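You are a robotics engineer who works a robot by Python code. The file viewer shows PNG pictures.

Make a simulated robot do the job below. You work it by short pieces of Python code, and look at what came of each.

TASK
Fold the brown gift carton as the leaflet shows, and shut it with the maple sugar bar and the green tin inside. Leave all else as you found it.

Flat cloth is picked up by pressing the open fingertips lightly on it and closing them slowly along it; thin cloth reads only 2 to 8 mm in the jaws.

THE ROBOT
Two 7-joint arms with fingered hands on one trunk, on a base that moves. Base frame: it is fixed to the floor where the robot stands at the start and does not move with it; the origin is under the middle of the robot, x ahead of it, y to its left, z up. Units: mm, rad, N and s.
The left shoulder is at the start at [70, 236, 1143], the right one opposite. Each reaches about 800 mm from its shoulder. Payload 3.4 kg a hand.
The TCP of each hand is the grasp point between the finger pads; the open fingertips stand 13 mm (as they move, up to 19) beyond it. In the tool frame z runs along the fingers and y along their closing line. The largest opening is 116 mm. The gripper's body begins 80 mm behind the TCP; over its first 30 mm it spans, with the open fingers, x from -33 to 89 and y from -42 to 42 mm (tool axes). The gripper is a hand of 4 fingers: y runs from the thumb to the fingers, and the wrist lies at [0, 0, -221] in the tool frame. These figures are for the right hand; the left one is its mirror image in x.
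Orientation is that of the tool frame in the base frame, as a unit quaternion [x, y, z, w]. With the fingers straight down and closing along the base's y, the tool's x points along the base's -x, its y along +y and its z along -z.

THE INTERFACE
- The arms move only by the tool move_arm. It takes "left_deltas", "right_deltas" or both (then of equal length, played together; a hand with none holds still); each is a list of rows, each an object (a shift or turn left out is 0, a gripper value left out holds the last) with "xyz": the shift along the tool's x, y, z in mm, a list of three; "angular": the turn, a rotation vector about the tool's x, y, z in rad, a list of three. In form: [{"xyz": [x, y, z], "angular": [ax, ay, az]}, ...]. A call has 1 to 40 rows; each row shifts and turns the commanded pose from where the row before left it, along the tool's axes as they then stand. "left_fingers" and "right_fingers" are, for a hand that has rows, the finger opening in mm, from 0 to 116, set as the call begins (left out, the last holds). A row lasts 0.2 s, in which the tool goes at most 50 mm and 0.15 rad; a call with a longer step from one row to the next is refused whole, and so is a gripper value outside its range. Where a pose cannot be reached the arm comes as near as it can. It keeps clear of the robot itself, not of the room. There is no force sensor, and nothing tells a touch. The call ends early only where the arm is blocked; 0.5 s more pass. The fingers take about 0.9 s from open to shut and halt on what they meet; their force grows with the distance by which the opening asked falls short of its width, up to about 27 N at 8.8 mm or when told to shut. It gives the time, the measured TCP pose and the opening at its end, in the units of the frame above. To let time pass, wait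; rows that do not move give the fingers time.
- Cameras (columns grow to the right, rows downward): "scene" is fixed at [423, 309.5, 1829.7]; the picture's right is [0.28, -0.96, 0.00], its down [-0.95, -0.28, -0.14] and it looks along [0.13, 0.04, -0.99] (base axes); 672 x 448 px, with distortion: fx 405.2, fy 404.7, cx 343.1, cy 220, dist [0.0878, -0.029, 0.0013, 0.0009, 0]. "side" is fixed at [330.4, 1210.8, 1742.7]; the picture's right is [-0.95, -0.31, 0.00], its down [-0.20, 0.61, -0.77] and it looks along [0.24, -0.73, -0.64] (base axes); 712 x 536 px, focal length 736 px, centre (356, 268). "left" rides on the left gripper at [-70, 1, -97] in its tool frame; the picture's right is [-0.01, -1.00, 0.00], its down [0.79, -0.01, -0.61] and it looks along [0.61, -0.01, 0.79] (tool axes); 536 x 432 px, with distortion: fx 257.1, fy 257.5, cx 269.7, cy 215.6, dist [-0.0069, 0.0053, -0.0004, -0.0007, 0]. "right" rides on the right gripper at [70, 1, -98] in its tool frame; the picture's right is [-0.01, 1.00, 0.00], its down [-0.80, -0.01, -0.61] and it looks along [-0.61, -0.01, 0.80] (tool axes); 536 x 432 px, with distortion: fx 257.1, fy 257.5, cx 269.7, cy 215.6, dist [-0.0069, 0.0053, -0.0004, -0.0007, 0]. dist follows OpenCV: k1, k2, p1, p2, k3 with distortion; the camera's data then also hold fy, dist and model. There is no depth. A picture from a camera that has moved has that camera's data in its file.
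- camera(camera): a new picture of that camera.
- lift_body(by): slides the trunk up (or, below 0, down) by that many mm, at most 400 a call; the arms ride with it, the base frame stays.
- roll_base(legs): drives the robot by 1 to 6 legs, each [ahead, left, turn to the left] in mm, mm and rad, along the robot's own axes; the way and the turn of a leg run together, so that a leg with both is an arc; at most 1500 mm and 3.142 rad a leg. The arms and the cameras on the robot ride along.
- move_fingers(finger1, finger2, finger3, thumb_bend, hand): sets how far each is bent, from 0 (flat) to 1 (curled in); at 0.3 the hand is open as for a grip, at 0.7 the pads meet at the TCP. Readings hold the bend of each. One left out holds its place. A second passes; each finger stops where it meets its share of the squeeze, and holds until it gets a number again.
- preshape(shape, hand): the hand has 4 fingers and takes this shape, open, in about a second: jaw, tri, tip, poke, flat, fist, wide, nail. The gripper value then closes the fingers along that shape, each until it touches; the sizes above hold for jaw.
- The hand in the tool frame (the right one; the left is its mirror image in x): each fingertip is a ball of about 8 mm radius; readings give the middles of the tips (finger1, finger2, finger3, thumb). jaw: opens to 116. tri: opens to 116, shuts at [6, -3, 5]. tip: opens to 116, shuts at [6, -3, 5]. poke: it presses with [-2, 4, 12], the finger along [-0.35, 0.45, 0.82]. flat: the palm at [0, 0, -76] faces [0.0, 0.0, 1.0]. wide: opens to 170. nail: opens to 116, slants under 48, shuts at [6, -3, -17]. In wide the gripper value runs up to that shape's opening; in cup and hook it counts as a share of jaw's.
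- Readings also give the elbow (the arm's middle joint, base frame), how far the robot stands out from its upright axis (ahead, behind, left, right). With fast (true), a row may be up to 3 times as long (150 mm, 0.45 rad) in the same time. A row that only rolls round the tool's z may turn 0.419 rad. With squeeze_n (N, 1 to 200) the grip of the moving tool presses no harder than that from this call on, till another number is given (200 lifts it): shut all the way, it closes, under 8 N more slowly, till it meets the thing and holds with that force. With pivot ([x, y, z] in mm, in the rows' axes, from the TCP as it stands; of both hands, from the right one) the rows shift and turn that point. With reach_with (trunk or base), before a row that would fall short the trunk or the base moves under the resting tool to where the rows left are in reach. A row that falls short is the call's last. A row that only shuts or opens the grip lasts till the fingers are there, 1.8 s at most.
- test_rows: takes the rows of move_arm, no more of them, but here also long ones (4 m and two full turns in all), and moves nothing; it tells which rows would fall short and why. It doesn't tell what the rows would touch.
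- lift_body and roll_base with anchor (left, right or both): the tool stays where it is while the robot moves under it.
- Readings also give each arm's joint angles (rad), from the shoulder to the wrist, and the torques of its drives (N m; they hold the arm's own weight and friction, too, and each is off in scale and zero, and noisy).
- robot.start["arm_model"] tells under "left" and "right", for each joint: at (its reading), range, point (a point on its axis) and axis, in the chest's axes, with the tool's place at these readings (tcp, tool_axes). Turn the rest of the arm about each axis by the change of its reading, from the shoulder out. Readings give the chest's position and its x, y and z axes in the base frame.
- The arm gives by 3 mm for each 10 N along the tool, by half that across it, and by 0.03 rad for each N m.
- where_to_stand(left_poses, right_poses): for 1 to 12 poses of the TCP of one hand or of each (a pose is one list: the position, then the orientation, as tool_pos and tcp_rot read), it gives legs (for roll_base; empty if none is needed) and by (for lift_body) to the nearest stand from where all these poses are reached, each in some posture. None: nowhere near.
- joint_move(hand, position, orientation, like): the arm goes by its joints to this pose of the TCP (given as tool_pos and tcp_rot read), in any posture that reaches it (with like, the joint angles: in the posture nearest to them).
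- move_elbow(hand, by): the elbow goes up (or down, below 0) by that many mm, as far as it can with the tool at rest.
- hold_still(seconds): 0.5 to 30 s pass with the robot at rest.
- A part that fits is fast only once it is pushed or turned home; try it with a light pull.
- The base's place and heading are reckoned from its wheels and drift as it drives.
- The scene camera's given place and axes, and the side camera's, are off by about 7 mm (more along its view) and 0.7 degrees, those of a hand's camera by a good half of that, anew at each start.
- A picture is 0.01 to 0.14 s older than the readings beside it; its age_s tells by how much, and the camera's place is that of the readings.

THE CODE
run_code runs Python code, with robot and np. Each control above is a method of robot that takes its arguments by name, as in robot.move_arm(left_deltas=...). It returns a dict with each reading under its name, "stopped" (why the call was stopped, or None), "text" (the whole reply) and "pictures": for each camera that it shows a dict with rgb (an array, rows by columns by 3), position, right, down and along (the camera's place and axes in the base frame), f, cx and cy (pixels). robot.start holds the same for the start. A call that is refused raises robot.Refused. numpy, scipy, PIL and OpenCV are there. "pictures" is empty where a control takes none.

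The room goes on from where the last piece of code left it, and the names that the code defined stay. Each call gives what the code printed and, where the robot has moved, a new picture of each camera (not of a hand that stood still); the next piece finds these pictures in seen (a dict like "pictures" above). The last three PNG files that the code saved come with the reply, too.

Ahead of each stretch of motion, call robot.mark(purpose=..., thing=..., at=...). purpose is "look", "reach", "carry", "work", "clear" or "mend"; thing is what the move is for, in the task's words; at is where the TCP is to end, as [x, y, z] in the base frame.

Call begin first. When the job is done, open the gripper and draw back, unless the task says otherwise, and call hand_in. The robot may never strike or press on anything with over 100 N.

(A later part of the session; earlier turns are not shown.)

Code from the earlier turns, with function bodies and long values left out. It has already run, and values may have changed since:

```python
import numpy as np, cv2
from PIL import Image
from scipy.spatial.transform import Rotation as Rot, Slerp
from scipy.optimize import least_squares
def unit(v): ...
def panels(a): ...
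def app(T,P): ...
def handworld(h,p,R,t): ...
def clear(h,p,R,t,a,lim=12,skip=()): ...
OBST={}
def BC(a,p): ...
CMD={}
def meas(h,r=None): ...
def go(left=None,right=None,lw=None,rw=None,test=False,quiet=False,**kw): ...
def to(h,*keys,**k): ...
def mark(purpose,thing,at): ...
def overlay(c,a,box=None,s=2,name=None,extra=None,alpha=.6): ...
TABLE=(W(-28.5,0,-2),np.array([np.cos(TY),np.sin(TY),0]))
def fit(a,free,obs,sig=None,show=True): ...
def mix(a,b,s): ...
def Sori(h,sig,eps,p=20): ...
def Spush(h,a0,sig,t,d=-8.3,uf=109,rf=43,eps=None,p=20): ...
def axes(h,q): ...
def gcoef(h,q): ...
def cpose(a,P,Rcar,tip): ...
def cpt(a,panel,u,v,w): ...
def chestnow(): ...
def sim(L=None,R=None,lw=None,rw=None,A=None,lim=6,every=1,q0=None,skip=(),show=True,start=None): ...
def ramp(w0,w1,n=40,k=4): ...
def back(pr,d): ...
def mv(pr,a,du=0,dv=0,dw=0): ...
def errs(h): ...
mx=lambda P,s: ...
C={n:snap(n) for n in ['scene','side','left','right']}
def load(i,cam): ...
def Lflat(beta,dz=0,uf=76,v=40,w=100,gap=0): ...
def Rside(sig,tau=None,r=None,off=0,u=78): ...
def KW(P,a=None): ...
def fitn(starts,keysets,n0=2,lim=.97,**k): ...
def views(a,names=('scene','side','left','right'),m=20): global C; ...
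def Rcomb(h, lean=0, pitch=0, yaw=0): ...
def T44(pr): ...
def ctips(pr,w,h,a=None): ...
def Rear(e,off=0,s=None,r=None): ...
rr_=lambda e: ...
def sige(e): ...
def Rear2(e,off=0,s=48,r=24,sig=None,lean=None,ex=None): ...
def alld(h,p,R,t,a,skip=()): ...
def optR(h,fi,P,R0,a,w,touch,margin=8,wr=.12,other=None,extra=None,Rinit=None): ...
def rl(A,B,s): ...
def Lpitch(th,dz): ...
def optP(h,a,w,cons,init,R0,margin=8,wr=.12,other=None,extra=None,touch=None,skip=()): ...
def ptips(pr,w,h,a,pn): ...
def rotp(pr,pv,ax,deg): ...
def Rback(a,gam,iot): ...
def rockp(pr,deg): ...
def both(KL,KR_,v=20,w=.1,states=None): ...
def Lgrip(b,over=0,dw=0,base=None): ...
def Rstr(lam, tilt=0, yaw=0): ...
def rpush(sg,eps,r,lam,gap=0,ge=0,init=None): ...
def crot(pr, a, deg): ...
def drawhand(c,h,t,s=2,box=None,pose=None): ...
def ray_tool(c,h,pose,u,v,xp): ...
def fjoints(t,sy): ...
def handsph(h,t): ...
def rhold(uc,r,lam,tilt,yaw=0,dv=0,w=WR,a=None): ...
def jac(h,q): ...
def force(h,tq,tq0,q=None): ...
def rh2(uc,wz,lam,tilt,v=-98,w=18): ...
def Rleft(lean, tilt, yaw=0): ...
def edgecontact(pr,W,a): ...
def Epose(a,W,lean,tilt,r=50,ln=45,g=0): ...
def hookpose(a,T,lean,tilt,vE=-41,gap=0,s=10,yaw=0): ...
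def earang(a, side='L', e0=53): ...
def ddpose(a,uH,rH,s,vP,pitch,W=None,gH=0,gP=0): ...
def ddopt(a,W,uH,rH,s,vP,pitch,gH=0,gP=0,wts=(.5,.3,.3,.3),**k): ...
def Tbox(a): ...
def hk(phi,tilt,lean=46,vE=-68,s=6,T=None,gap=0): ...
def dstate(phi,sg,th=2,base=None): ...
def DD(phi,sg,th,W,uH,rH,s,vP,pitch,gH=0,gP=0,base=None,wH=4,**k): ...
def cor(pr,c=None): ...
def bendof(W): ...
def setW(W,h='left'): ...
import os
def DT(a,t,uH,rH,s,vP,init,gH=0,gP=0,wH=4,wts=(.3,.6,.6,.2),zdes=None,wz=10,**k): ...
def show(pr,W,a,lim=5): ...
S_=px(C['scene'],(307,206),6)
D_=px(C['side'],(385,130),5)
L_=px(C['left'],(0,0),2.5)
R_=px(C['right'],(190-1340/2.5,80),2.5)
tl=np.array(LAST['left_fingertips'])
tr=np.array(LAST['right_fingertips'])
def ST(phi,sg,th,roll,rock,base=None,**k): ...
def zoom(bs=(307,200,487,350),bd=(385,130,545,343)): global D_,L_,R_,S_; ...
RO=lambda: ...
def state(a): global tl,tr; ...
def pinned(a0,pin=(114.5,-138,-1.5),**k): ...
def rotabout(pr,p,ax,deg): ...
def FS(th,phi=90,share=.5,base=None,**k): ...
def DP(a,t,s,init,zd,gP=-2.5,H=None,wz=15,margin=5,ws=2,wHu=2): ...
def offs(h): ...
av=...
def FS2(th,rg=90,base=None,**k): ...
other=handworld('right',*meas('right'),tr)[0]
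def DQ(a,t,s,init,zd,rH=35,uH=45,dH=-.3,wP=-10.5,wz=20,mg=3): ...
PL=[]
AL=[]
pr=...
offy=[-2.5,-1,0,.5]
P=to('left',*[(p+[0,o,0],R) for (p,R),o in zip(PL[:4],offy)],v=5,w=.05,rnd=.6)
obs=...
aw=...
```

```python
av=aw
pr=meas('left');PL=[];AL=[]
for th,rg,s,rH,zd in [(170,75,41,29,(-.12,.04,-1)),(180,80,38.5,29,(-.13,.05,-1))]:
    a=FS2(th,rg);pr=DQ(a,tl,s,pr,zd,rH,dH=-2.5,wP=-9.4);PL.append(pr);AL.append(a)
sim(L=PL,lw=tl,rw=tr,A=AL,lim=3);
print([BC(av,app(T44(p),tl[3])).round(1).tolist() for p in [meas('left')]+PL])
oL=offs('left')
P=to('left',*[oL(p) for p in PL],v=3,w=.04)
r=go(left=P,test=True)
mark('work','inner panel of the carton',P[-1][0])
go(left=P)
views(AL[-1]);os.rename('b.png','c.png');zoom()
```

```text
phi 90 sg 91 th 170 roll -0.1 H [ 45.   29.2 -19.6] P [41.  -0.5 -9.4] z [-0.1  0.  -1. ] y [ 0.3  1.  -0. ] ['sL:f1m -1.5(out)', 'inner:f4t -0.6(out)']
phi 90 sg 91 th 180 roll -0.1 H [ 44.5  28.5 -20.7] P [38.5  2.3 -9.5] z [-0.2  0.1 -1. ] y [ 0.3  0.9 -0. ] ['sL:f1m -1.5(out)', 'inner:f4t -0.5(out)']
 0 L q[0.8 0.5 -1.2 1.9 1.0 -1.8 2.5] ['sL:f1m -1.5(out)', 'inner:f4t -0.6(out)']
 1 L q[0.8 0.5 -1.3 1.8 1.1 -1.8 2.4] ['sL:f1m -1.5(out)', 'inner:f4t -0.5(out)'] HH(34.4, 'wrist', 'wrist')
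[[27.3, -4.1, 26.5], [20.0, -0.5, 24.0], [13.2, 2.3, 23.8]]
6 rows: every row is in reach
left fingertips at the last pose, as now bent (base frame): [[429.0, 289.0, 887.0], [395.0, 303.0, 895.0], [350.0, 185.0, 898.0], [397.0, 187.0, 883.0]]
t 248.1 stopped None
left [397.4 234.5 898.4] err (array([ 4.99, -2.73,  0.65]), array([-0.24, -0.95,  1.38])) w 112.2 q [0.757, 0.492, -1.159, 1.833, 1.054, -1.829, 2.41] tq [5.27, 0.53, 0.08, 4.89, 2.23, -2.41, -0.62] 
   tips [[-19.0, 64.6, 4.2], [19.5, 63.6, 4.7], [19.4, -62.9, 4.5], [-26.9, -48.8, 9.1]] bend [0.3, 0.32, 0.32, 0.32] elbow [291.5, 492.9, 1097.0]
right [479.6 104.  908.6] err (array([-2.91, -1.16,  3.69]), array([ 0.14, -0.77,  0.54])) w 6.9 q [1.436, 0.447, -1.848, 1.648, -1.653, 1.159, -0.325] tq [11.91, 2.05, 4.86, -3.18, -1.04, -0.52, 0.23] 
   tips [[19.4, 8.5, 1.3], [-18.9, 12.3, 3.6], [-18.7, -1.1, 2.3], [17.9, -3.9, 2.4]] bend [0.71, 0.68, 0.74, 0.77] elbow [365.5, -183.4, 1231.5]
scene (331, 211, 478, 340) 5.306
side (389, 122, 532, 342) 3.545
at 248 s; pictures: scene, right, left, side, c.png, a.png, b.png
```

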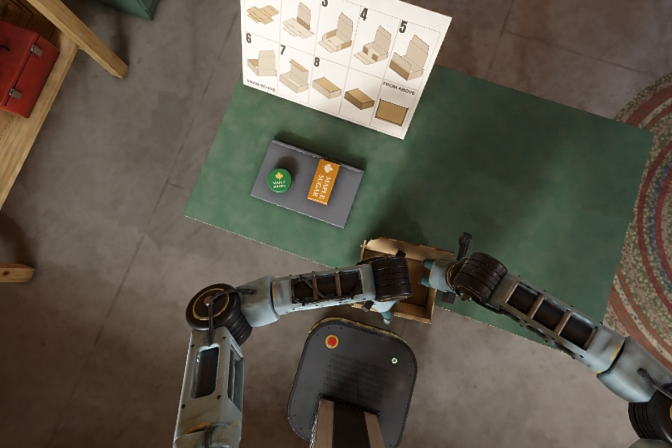

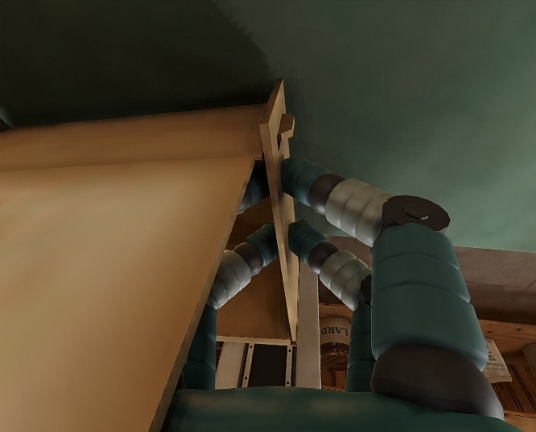

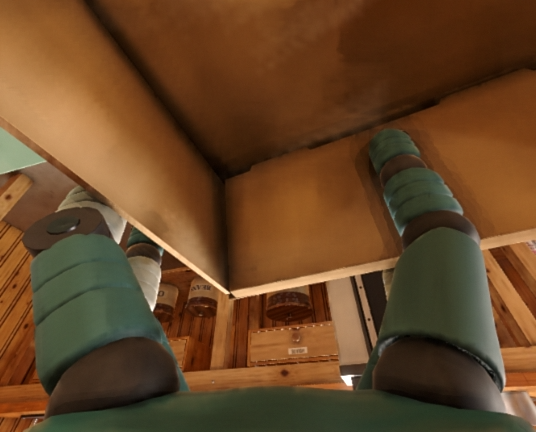

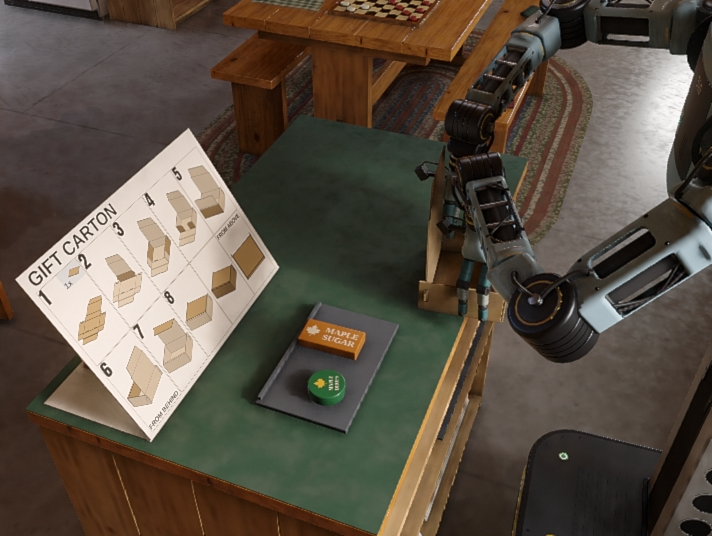

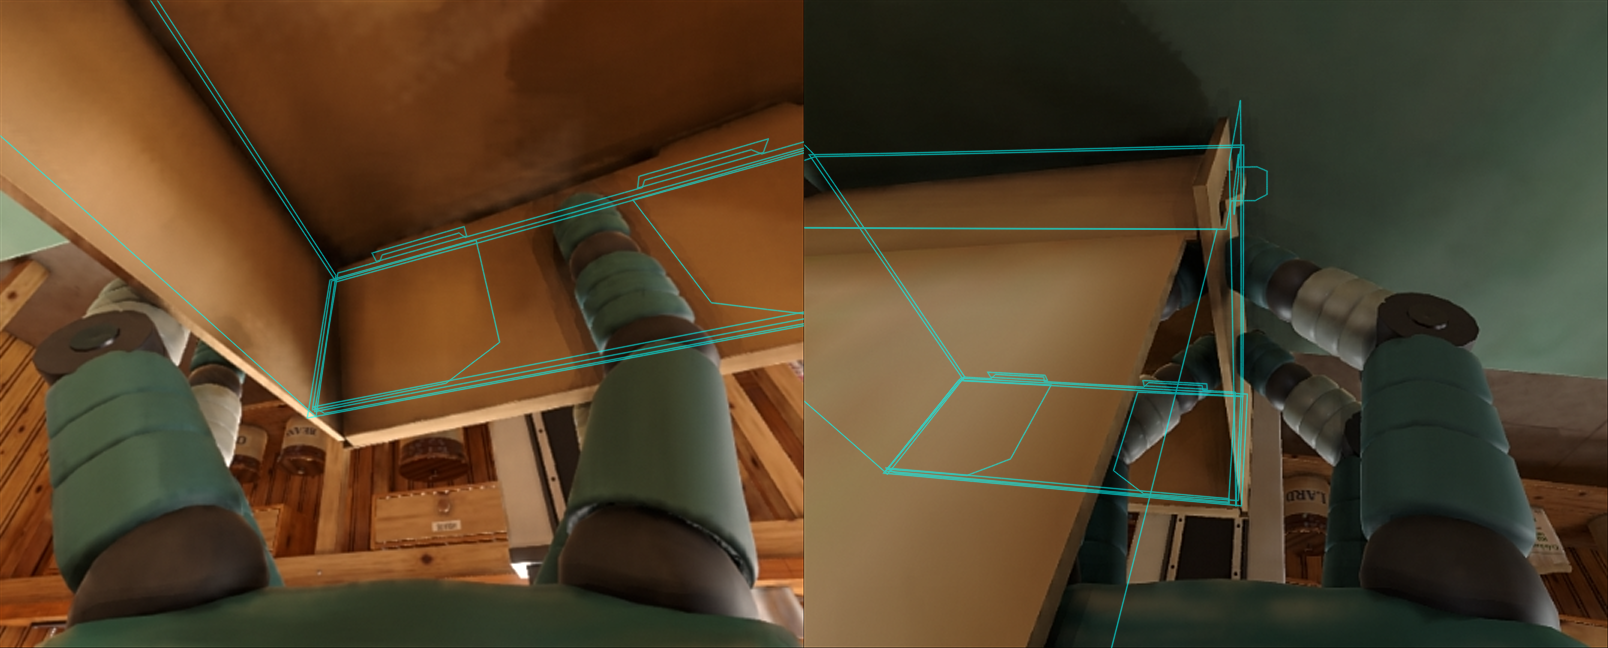

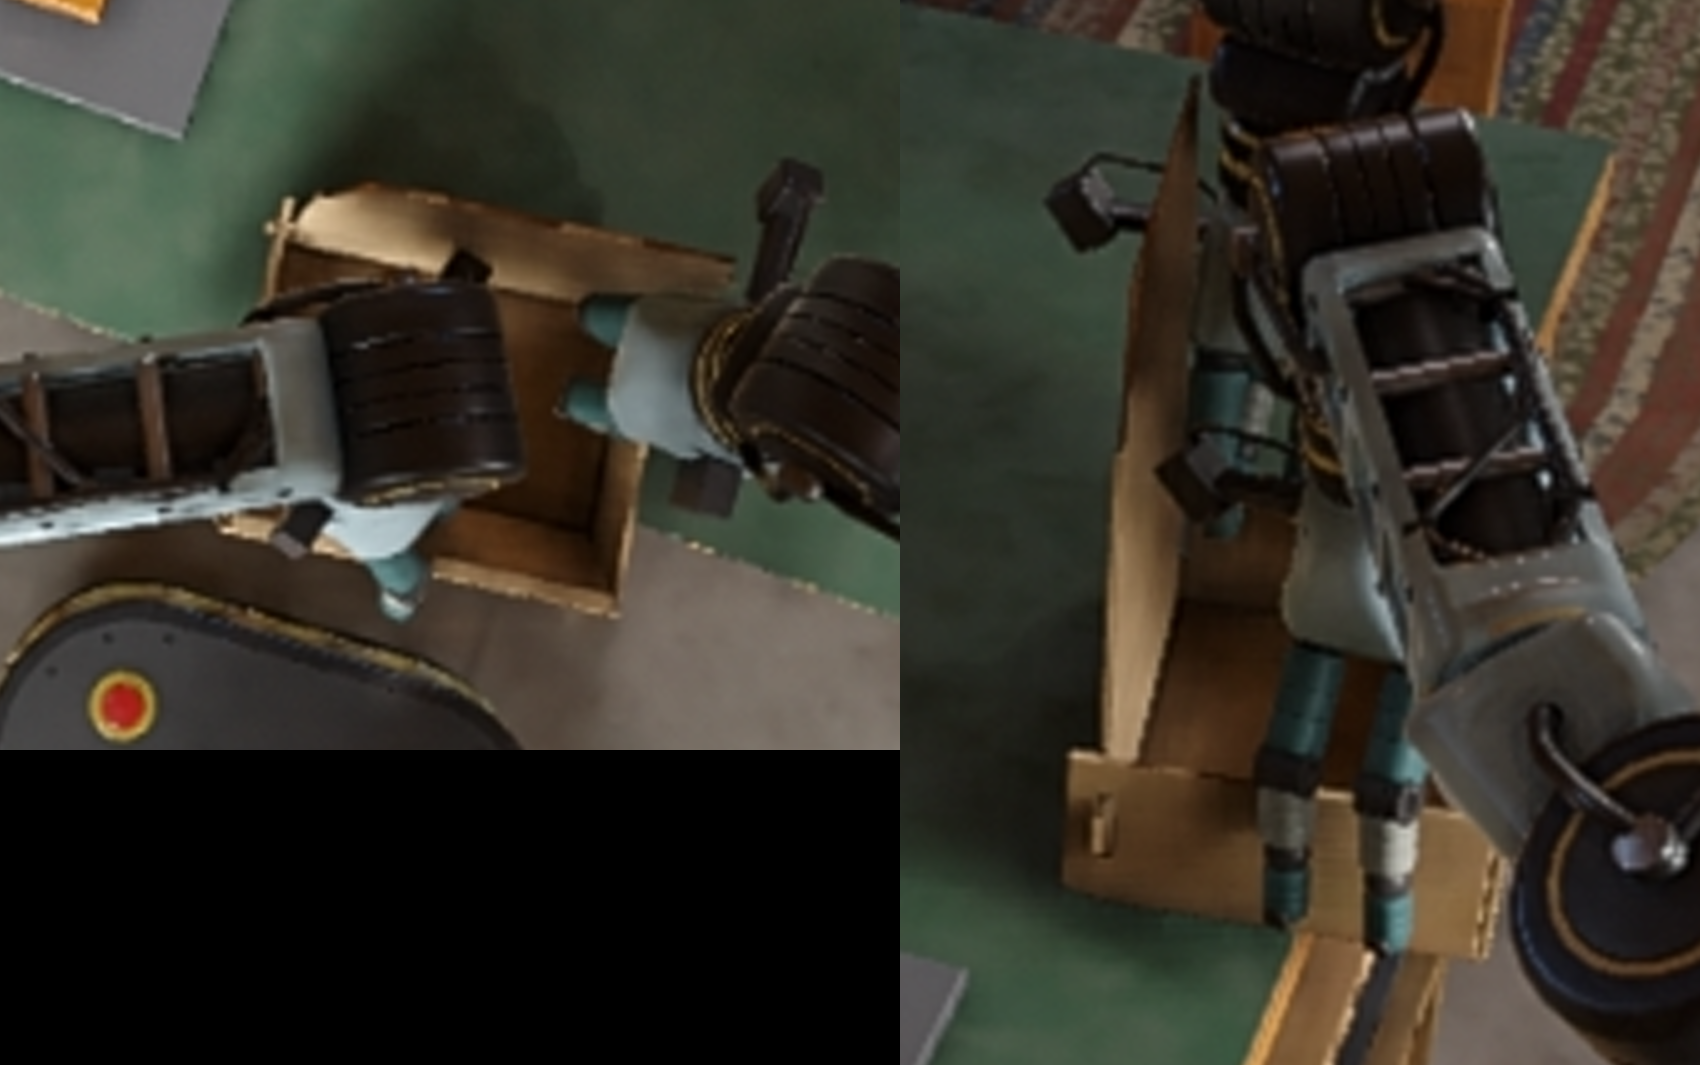

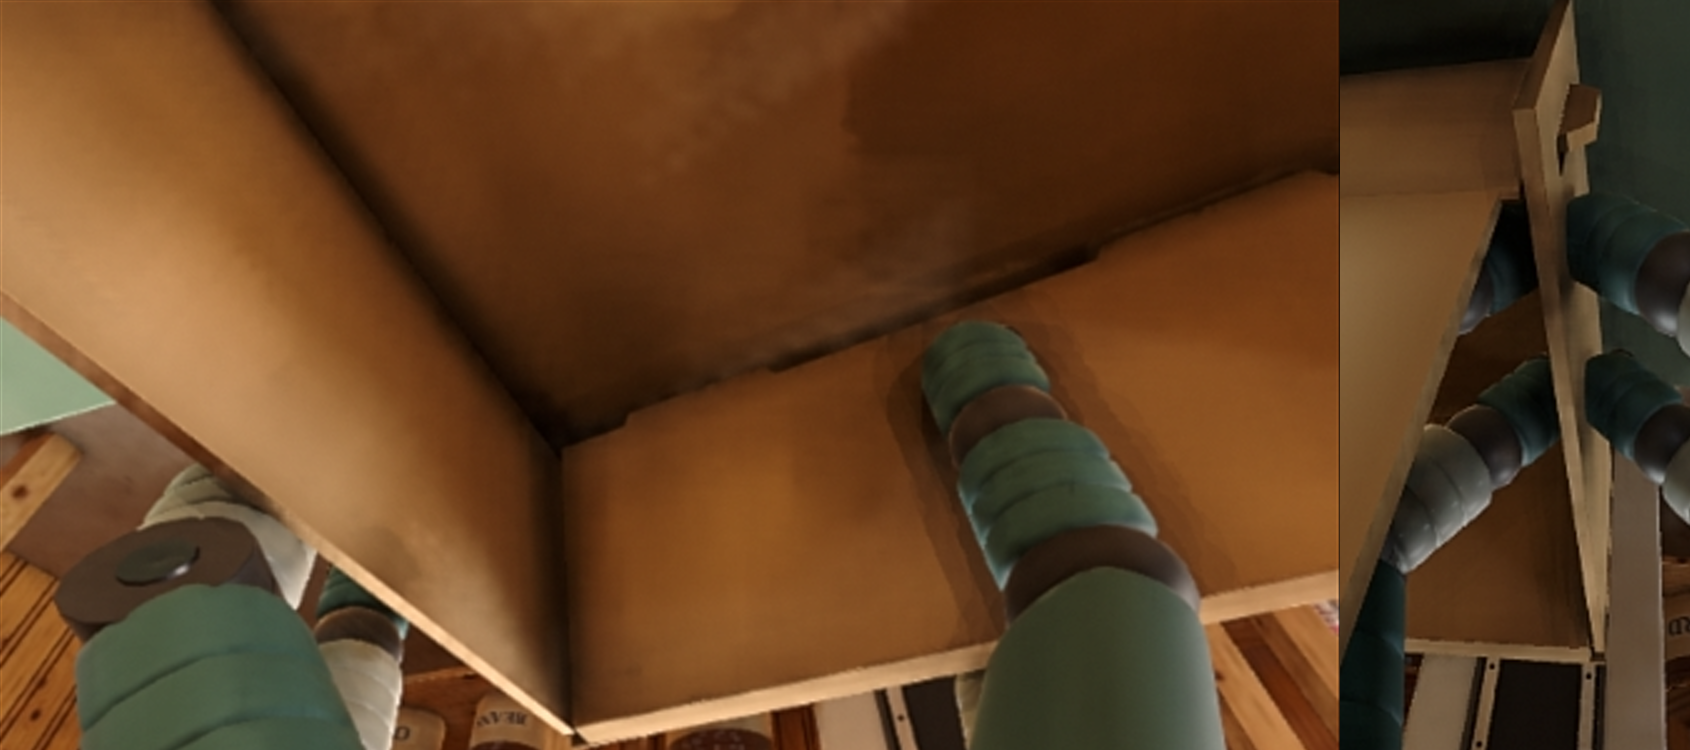

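```python
obs=[S_('sLb',289,200),S_('BL',282,245),S_('tuckL',366,184),S_(('front',-65,-88.5,-2),616,614),S_(('front',-65,88.5,-2),217,527),
D_('sLb',1070,752),D_('BR',1181,598),D_('lidL',1115,455),D_('tuckR',1198,76),D_(('sL',145,90,-3),1063,881),D_(('sL',.5,90,-3),1482,958),
L_(('sL',.8,149.5,0),575,728),L_(('front',-65,88.5,-3),571,742),L_(('inner',-133,82,-3),563,448),L_(('inner',-133,30,-3),773,373),L_(('inner',-133,64,-3),624,425),L_(('inner',-133,-30,-3),1096,261),L_(('inner',-136.5,-63,-3),1312,168),L_(('inner',-72,82,-3),571,729),
R_(('sR',145,-150,0),1513,111),R_(('sR',.8,-149.5,0),1591,650),R_(('lid',194,-83,-3),1502,193)]
ax={**aw,'yaw':4,'x':377}
ax=fit(ax,['x','y','z','yaw','roll','rock','sL','sR','front','ridge','inner','back','lid'],obs,sig={'z':1,'ridge':20,'inner':20,'back':1,'lid':3,'sL':1,'sR':1})
state(ax)
print(BC(ax,app(T44(meas('left')),tl)).round(1))
print('tab tip',cpt(ax,'inner',-136.5,47,0).round(1),cpt(ax,'inner',-136.5,47,-3).round(1))
print('table edge u at v=-86,0,86',[round(float(-((KW((0,v,0),ax)-TABLE[0])@TABLE[1])),1) for v in (-86,0,86)])
Image.fromarray(overlay(C['left'],None,(180,50,536,320),4.5)).save('a.png')
```

```text
{'x': '375.3+-0.7', 'y': '180.9+-0.7', 'z': '861.1+-0.8', 'yaw': '3.8+-0.1', 'roll': '-0.2+-0.2', 'rock': '-0.4+-0.4', 'sL': '90.3+-0.5', 'sR': '88.8+-0.2', 'front': '89.9+-0.8', 'ridge': '77.1+-5.1', 'inner': '84.3+-4.9', 'back': '89.6+-0.3', 'lid': '-2.9+-0.5'} cam shifts [-0.1  0.3 -0.1 -0.  -0.2  0.3  0.3 -0.6  0.3  0.2  0.3 -1. ]
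[('sLb', [0.8, -0.1]), ('BL', [-0.5, -1.3]), ('tuckL', [0.7, -0.1]), (('front', -65, -88.5, -2), [0.2, 0.9]), (('front', -65, 88.5, -2), [-0.0, 0.2]), ('sLb', [0.6, 0.1]), ('BR', [-0.8, 0.1]), ('lidL', [0.1, 1.1]), ('tuckR', [0.1, -0.3]), (('sL', 145, 90, -3), [-0.1, 1.3]), (('sL', 0.5, 90, -3), [-0.3, -0.3]), (('sL', 0.8, 149.5, 0), [0.0, 0.7]), (('front', -65, 88.5, -3), [-0.1, -0.8]), (('inner', -133, 82, -3), [-4.1, 0.7]), (('inner', -133, 30, -3), [0.1, 0.2]), (('inner', -133, 64, -3), [-0.1, 0.1]), (('inner', -133, -30, -3), [0.7, 0.0]), (('inner', -136.5, -63, -3), [-0.2, -0.1]), (('inner', -72, 82, -3), [0.2, -2.1]), (('sR', 145, -150, 0), [-0.0, -0.0]), (('sR', 0.8, -149.5, 0), [-0.0, 0.2]), (('lid', 194, -83, -3), [0.1, 0.0])]
L on sL [[67.0, 115.1, -19.5], [31.9, 122.5, -33.5]] L on inner [[-89.6, 1.9, 28.4], [-117.9, -2.7, -10.8]]
R on sR [[117.1, -131.6, -7.9], [78.6, -130.2, -7.8], [80.1, -132.6, 5.4], [116.8, -131.6, 4.6]]
['lid:cam 2.1(in)', 'sL:f1m -2.5(out)', 'front:f3m -1.9(out)', 'ridge:f3m -1.9(out)', 'inner:f4t 0.8(out)'] ['back:f4m 2.5(in)', 'lid:body -2.4(in)', 'tuck:body -1.0(in)', 'sR:f4t -3.4(in)']
corner heights [('BR', 858.1), ('BRs', 864.0), ('BL', 857.6), ('FR', 858.9), ('FL', 858.4)]
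[[ 67.  104.3  28.2]
 [ 31.9 118.3  35.7]
 [-17.5   1.9  37.5]
 [ 28.7  -2.7  23.2]]
tab tip [24.4 47.   2.1] [27.3 47.   3.1]
table edge u at v=-86,0,86 [37.8, 48.6, 59.5]
at 248 s; pictures: a.png
```

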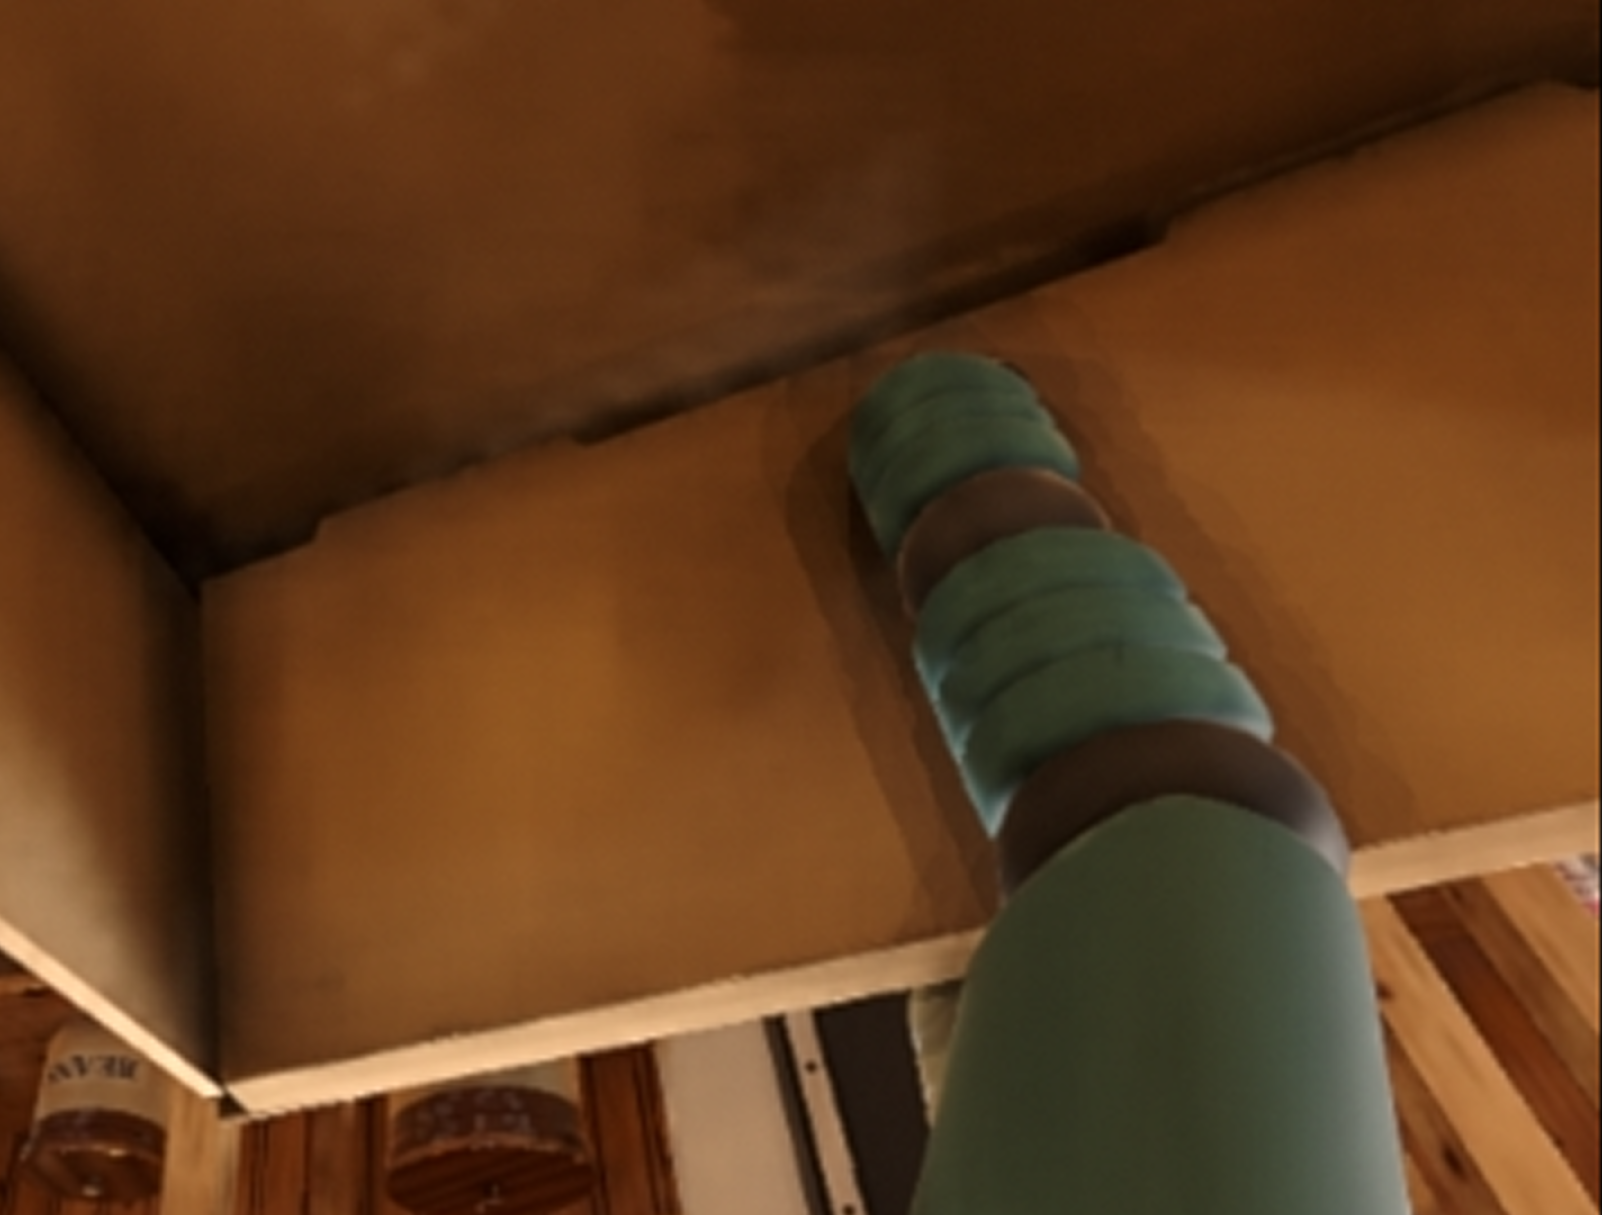

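```python
D,S,N=alld('left',*meas('left'),tl,ax);i=D['sL'][:21].argmin();Hc=S[i,:3];print('H link',BC(ax,Hc).round(1))
Rb=Tbox(ax)[:3,:3]
def hmove(pr,dv,roll,yaw):
    q=rotabout(rotabout(pr,Hc,Rb[:,0],roll),Hc,Rb[:,2],yaw);return q[0]+Rb[:,1]*dv,q[1]
steps=[(-4,-1.5,0),(-5,-3.3,-1.5),(-5,-4.6,-5),(-5,-5.4,-8.3)]
for st in steps:
    pr=hmove(meas('left'),*st);print(st,BC(ax,app(T44(pr),tl[3])).round(1),(Rb.T@pr[1][:,2]).round(2),clear('left',*pr,tl,FS2(180,70,base=ax),3))
PL=[hmove(CMD['left'],*st) for st in steps]
sim(L=PL,lw=tl,rw=tr,A=ax,lim=0);
P=to('left',*PL,v=2.5,w=.03)
r=go(left=P,test=True)
```

```text
H link [71.1 93.9 65.3]
(-4, -1.5, 0) [28.7 -7.8 25.7] [-0.2  0.  -1. ] ['lid:cam 1.3(in)', 'sL:f1m -6.0(out)', 'front:f3m -0.8(out)', 'ridge:f3m -0.8(out)']
(-5, -3.3, -1.5) [26.1 -8.8 28.8] [-0.2  0.  -1. ] ['sL:f1m -6.8(out)', 'front:f3m 2.0(out)', 'ridge:f3m 2.0(out)']
(-5, -4.6, -5) [20.2 -6.7 31.1] [-0.2  0.  -1. ] ['sL:f1m -6.8(out)']
(-5, -5.4, -8.3) [14.7 -4.1 32.5] [-0.2  0.  -1. ] ['sL:f1m -6.8(out)', 'inner:f4t 1.3(out)']
 0 L q[0.8 0.5 -1.2 1.8 1.1 -1.8 2.4] ['sL:f1m -4.9(out)', 'inner:f4t -4.7(out)']
 1 L q[0.8 0.5 -1.2 1.8 1.1 -1.7 2.4] ['sL:f1m -5.9(out)', 'inner:f4t -6.1(out)']
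 2 L q[0.8 0.6 -1.2 1.9 1.1 -1.7 2.3] ['sL:f1m -5.7(out)', 'inner:f4d -8.6(in)']
 3 L q[0.8 0.6 -1.2 1.9 1.2 -1.7 2.3] ['sL:f1m -5.6(out)', 'inner:f4d -8.8(out)']
9 rows: every row is in reach
left fingertips at the last pose, as now bent (base frame): [[432.0, 284.0, 887.0], [399.0, 301.0, 893.0], [338.0, 192.0, 906.0], [383.0, 181.0, 892.0]]
at 248 s; pictures: scene, side
```

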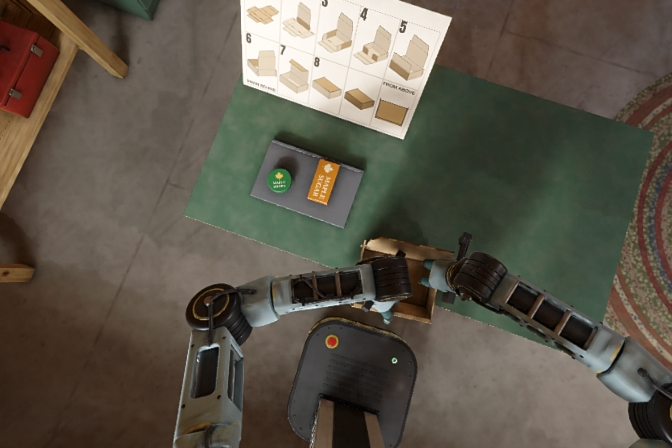

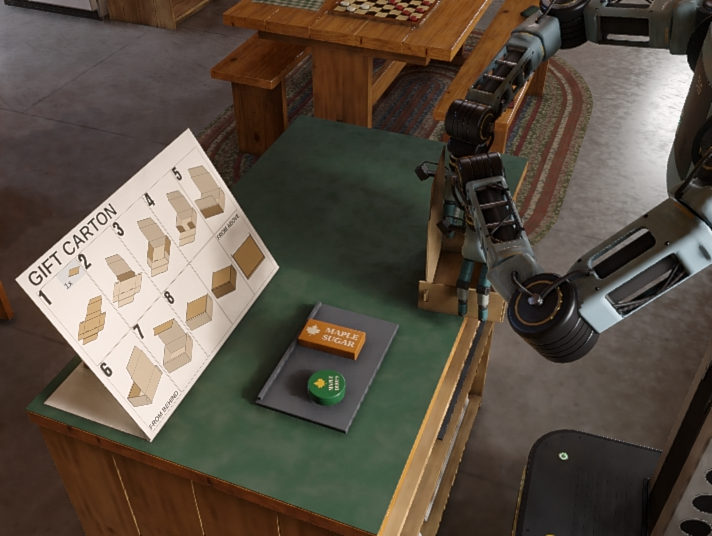

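```python
steps=[(-8.5,-1.2,0),(-8.5,-3.6,-2),(-8.5,-6,-5.2),(-8.5,-8.2,-8.5)]
for st in steps:
    pr=hmove(meas('left'),*st);print(st,BC(ax,app(T44(pr),tl[3])).round(1))
PL=[hmove(CMD['left'],*st) for st in steps]
P=to('left',*PL,v=3,w=.03)
mark('work','inner panel of the carton',P[-1][0])
go(left=P)
views(FS2(178,70,base=ax));os.rename('b.png','c.png');zoom()
```

```text
(-8.5, -1.2, 0) [ 28.7 -12.1  25.2]
(-8.5, -3.6, -2) [ 25.3 -12.1  29.3]
(-8.5, -6, -5.2) [ 19.8 -10.8  33.5]
(-8.5, -8.2, -8.5) [14.1 -8.8 37.4]
t 251.2 stopped None
left [391.7 232.9 905.3] err (array([4.71, 0.32, 1.66]), array([-0.03, -1.1 ,  2.54])) w 109.8 q [0.738, 0.567, -1.136, 1.904, 1.108, -1.733, 2.255] tq [5.32, -3.19, -0.05, 7.53, 3.3, -0.78, -1.17] 
   tips [[-18.5, 63.4, 4.4], [19.5, 63.6, 4.7], [19.4, -62.9, 4.5], [-26.2, -47.8, 7.8]] bend [0.32, 0.32, 0.32, 0.33] elbow [286.3, 511.9, 1101.1]
right [478.7 103.4 909.5] err (array([-3.81, -1.76,  4.59]), array([-0.07, -0.57,  1.13])) w 6.2 q [1.436, 0.449, -1.848, 1.644, -1.648, 1.166, -0.337] tq [12.28, -0.42, 7.1, -1.99, -0.85, -2.75, 0.46] 
   tips [[19.6, 6.7, 0.1], [-18.4, 13.6, 3.9], [-18.9, 1.7, 0.3], [17.6, -5.5, 2.3]] bend [0.71, 0.66, 0.75, 0.76] elbow [367.6, -182.9, 1229.3]
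scene (330, 217, 474, 342) 5.417
side (397, 125, 535, 343) 3.578
at 251 s; pictures: scene, left, side, c.png, a.png, b.png
```

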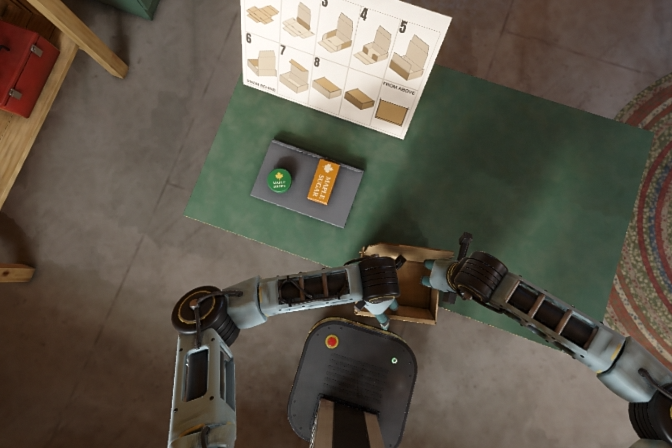

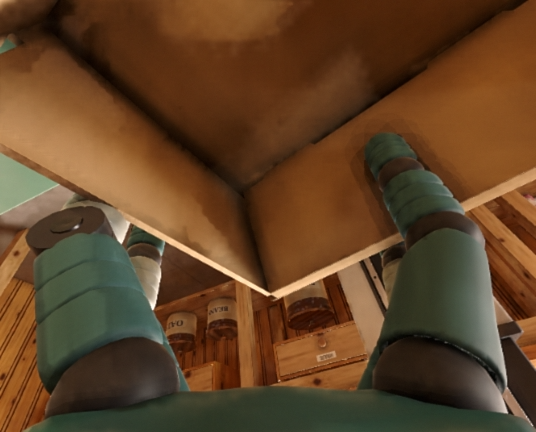

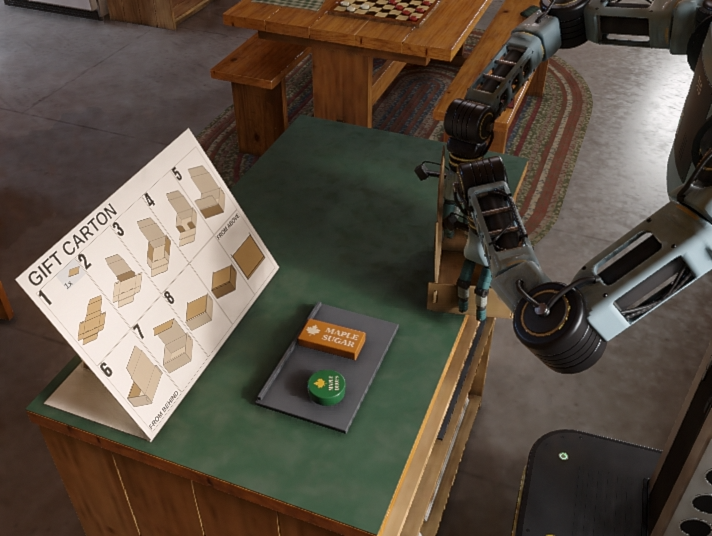

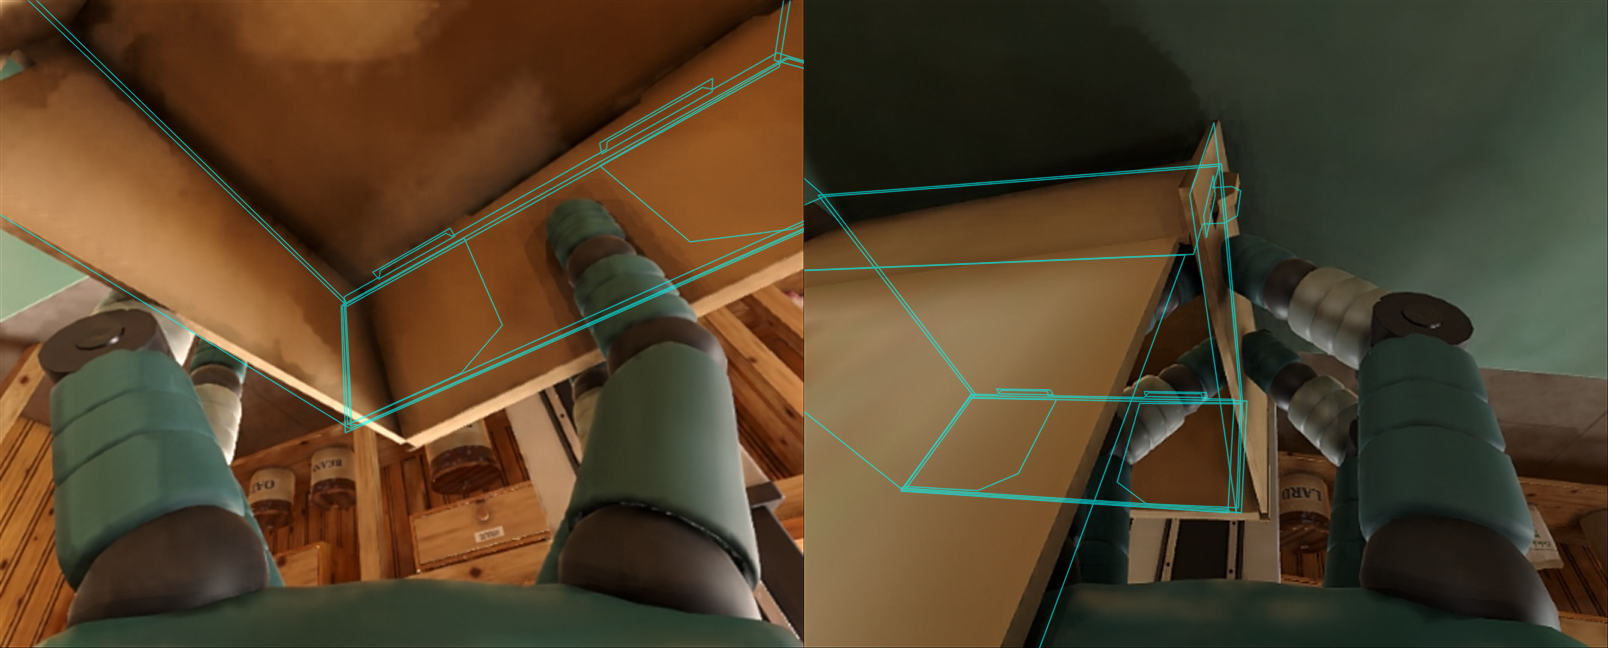

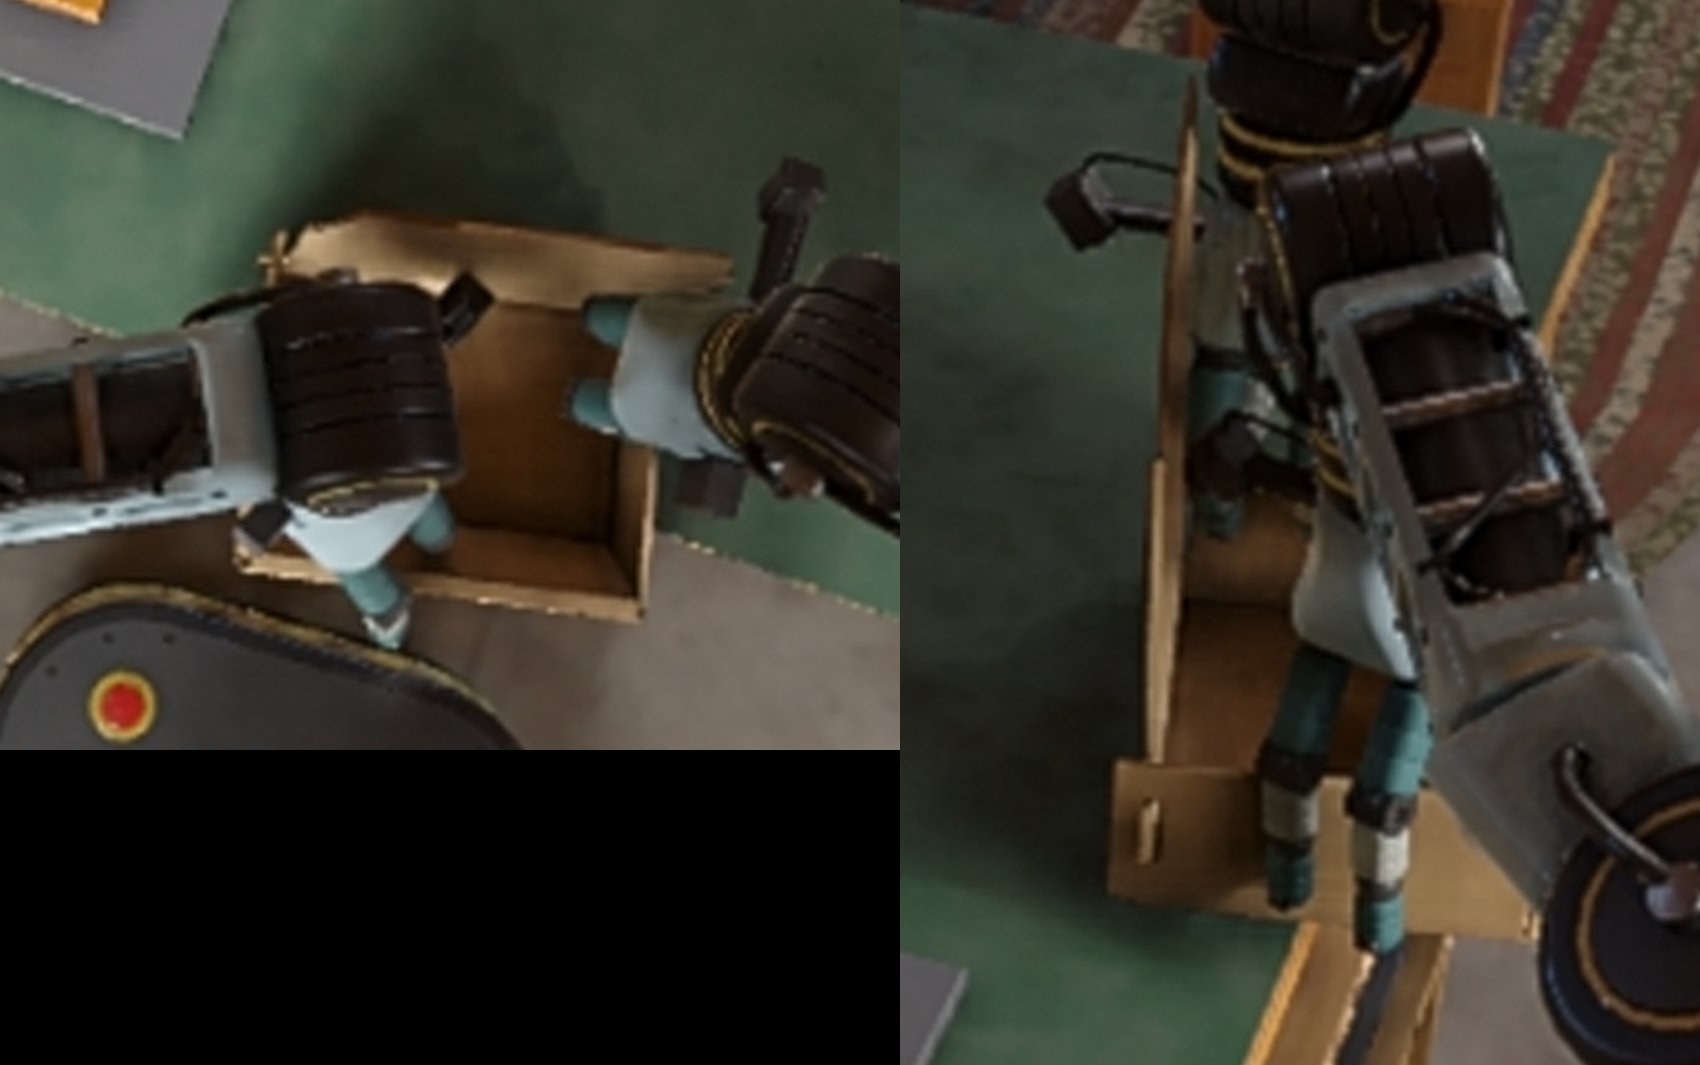

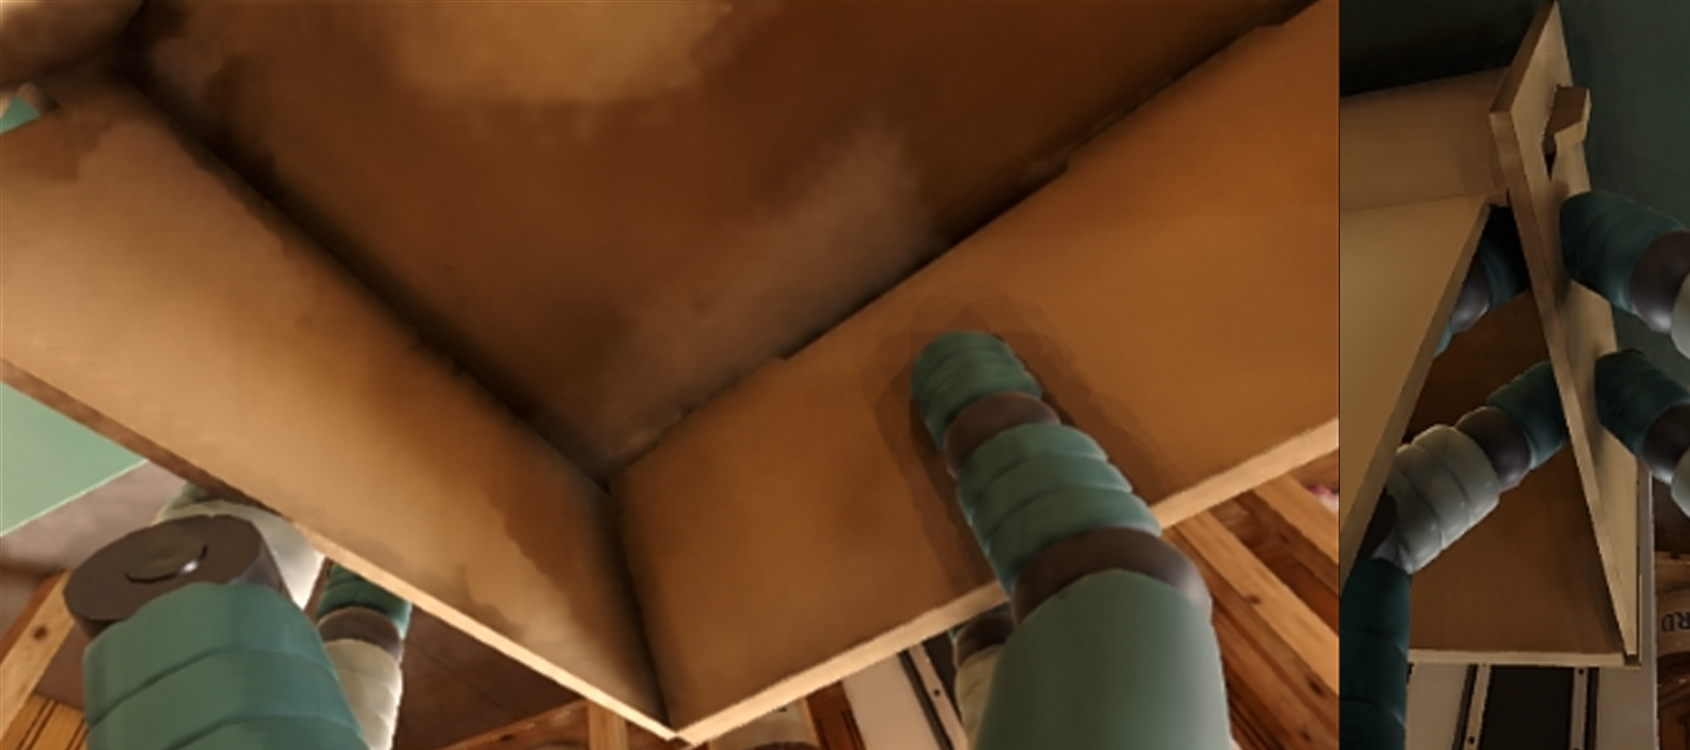

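```python
obs=[S_('sLb',283,231),S_('tuckL',366,212),S_(('front',-65,-88.5,-2),639,617),S_(('front',-65,88.5,-2),240,567),S_('tuckR',730,256),
D_('sLb',1117,764),D_('BR',1184,599),D_('lidL',1156,461),D_('tuckR',1192,76),D_(('sL',145,90,-3),1109,893),D_(('sL',.5,90,-3),1528,940),
L_(('sL',.8,149.5,0),677,730),L_(('front',-65,88.5,-3),676,746),L_(('inner',-133,30,-3),788,360),L_(('inner',-133,-30,-3),1063,172),L_(('inner',-136.5,-63,-3),1258,26),L_('BL',120,62),
R_(('sR',145,-150,0),1490,113),R_(('sR',.8,-149.5,0),1622,654),R_(('lid',194,-83,-3),1487,196)]
ay={**ax,'yaw':9,'x':365}
ay=fit(ay,['x','y','z','yaw','roll','rock','sL','sR','front','ridge','inner','back','lid'],obs,sig={'z':1,'ridge':10,'inner':10,'back':1,'lid':3,'sL':1,'sR':1,'front':1})
state(ay)
print(BC(ay,app(T44(meas('left')),tl)).round(1))
print('tab tip',cpt(ay,'inner',-136.5,47,0).round(1),cpt(ay,'inner',-136.5,47,-3).round(1))
print('table edge u at v=-86,0,86',[round(float(-((KW((0,v,0),ay)-TABLE[0])@TABLE[1])),1) for v in (-86,0,86)])
print(TABLE,OBST)
views(ay)
```

```text
{'x': '368.1+-0.7', 'y': '168.7+-0.8', 'z': '861.2+-0.7', 'yaw': '8.8+-0.2', 'roll': '-0.2+-0.2', 'rock': '-0.9+-0.3', 'sL': '89.7+-0.5', 'sR': '88.7+-0.3', 'front': '90.5+-0.7', 'ridge': '70.2+-5.7', 'inner': '90.0+-5.3', 'back': '89.6+-0.3', 'lid': '-3.6+-0.5'} cam shifts [ 0.2  0.  -0.1 -0.1 -0.2  0.2 -3.1 -0.1  0.4  0.7  1.2 -1.6]
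[('sLb', [0.1, 0.2]), ('tuckL', [-0.6, -0.4]), (('front', -65, -88.5, -2), [1.2, 1.0]), (('front', -65, 88.5, -2), [-0.4, -0.0]), ('tuckR', [0.1, 0.2]), ('sLb', [0.0, -0.3]), ('BR', [-0.8, 0.1]), ('lidL', [-0.3, 1.3]), ('tuckR', [0.3, 0.1]), (('sL', 145, 90, -3), [-0.2, 0.8]), (('sL', 0.5, 90, -3), [0.4, -0.4]), (('sL', 0.8, 149.5, 0), [0.3, 1.9]), (('front', -65, 88.5, -3), [0.3, -0.6]), (('inner', -133, 30, -3), [-2.3, 0.4]), (('inner', -133, -30, -3), [1.0, 0.2]), (('inner', -136.5, -63, -3), [-1.4, -0.3]), ('BL', [0.0, -0.5]), (('sR', 145, -150, 0), [-0.1, 0.1]), (('sR', 0.8, -149.5, 0), [0.3, 0.1]), (('lid', 194, -83, -3), [0.1, -0.0])]
L on sL [[83.0, 114.9, -14.4], [53.0, 120.1, -37.1]] L on inner [[-77.5, 20.6, 27.9], [-103.2, 5.5, -10.0]]
R on sR [[116.6, -133.5, -5.4], [78.0, -130.1, -5.3], [79.6, -134.7, 6.2], [116.8, -132.4, 7.1]]
['lid:cam 4.3(in)', 'sL:f1m -2.3(out)', 'front:f3m 4.9(out)', 'ridge:f3m 4.9(out)', 'inner:f4t -0.0(out)'] ['back:f4m 1.7(in)', 'lid:body -2.7(in)', 'tuck:body 0.4(in)', 'sR:f2t -4.7(out)']
corner heights [('BR', 858.2), ('BRs', 864.0), ('BL', 857.7), ('FR', 860.3), ('FL', 859.7)]
[[ 83.   99.6  27.8]
 [ 53.  122.3  32.9]
 [-20.3  20.6  49.5]
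 [ 23.9   5.5  37.9]]
tab tip [25.5 47.   3.1] [28.4 47.   4.1]
table edge u at v=-86,0,86 [36.7, 55.0, 73.2]
(array([422.6, 157.5, 861. ]), array([ 1. , -0.1,  0. ])) {'tray': (array([614.9, 445.5, 864.5]), array([[ 1. ,  0.1,  0. ],
       [-0.1,  1. , -0. ],
       [-0. ,  0. ,  1. ]]), array([ 76. , 118. ,   3.7])), 'bar': (array([628. , 409.3, 877.5]), array([[ 1. ,  0.1,  0. ],
       [-0.1,  1. , -0. ],
       [-0. ,  0. ,  1. ]]), array([49., 26., 10.])), 'tin': (array([600.4, 510.4, 878.5]), array([[ 1. ,  0.1,  0. ],
       [-0.1,  1. , -0. ],
       [-0. ,  0. ,  1. ]]), array([28., 28., 11.])), 'leaflet': (array([874. , 473.6, 996.6]), array([[ 0.5,  0. , -0.9],
       [-0. ,  1. ,  0. ],
       [ 0.9,  0. ,  0.5]]), array([151.1, 225. ,   3. ])), 'rim': (array([687.8, 441.6, 868. ]), array([[ 1. ,  0.1,  0. ],
       [-0.1,  1. , -0. ],
       [-0. ,  0. ,  1. ]]), array([  4., 118.,   5.]))}
scene (333, 222, 474, 343) 5.532
side (406, 125, 536, 339) 3.645
at 251 s; pictures: a.png, b.png
```

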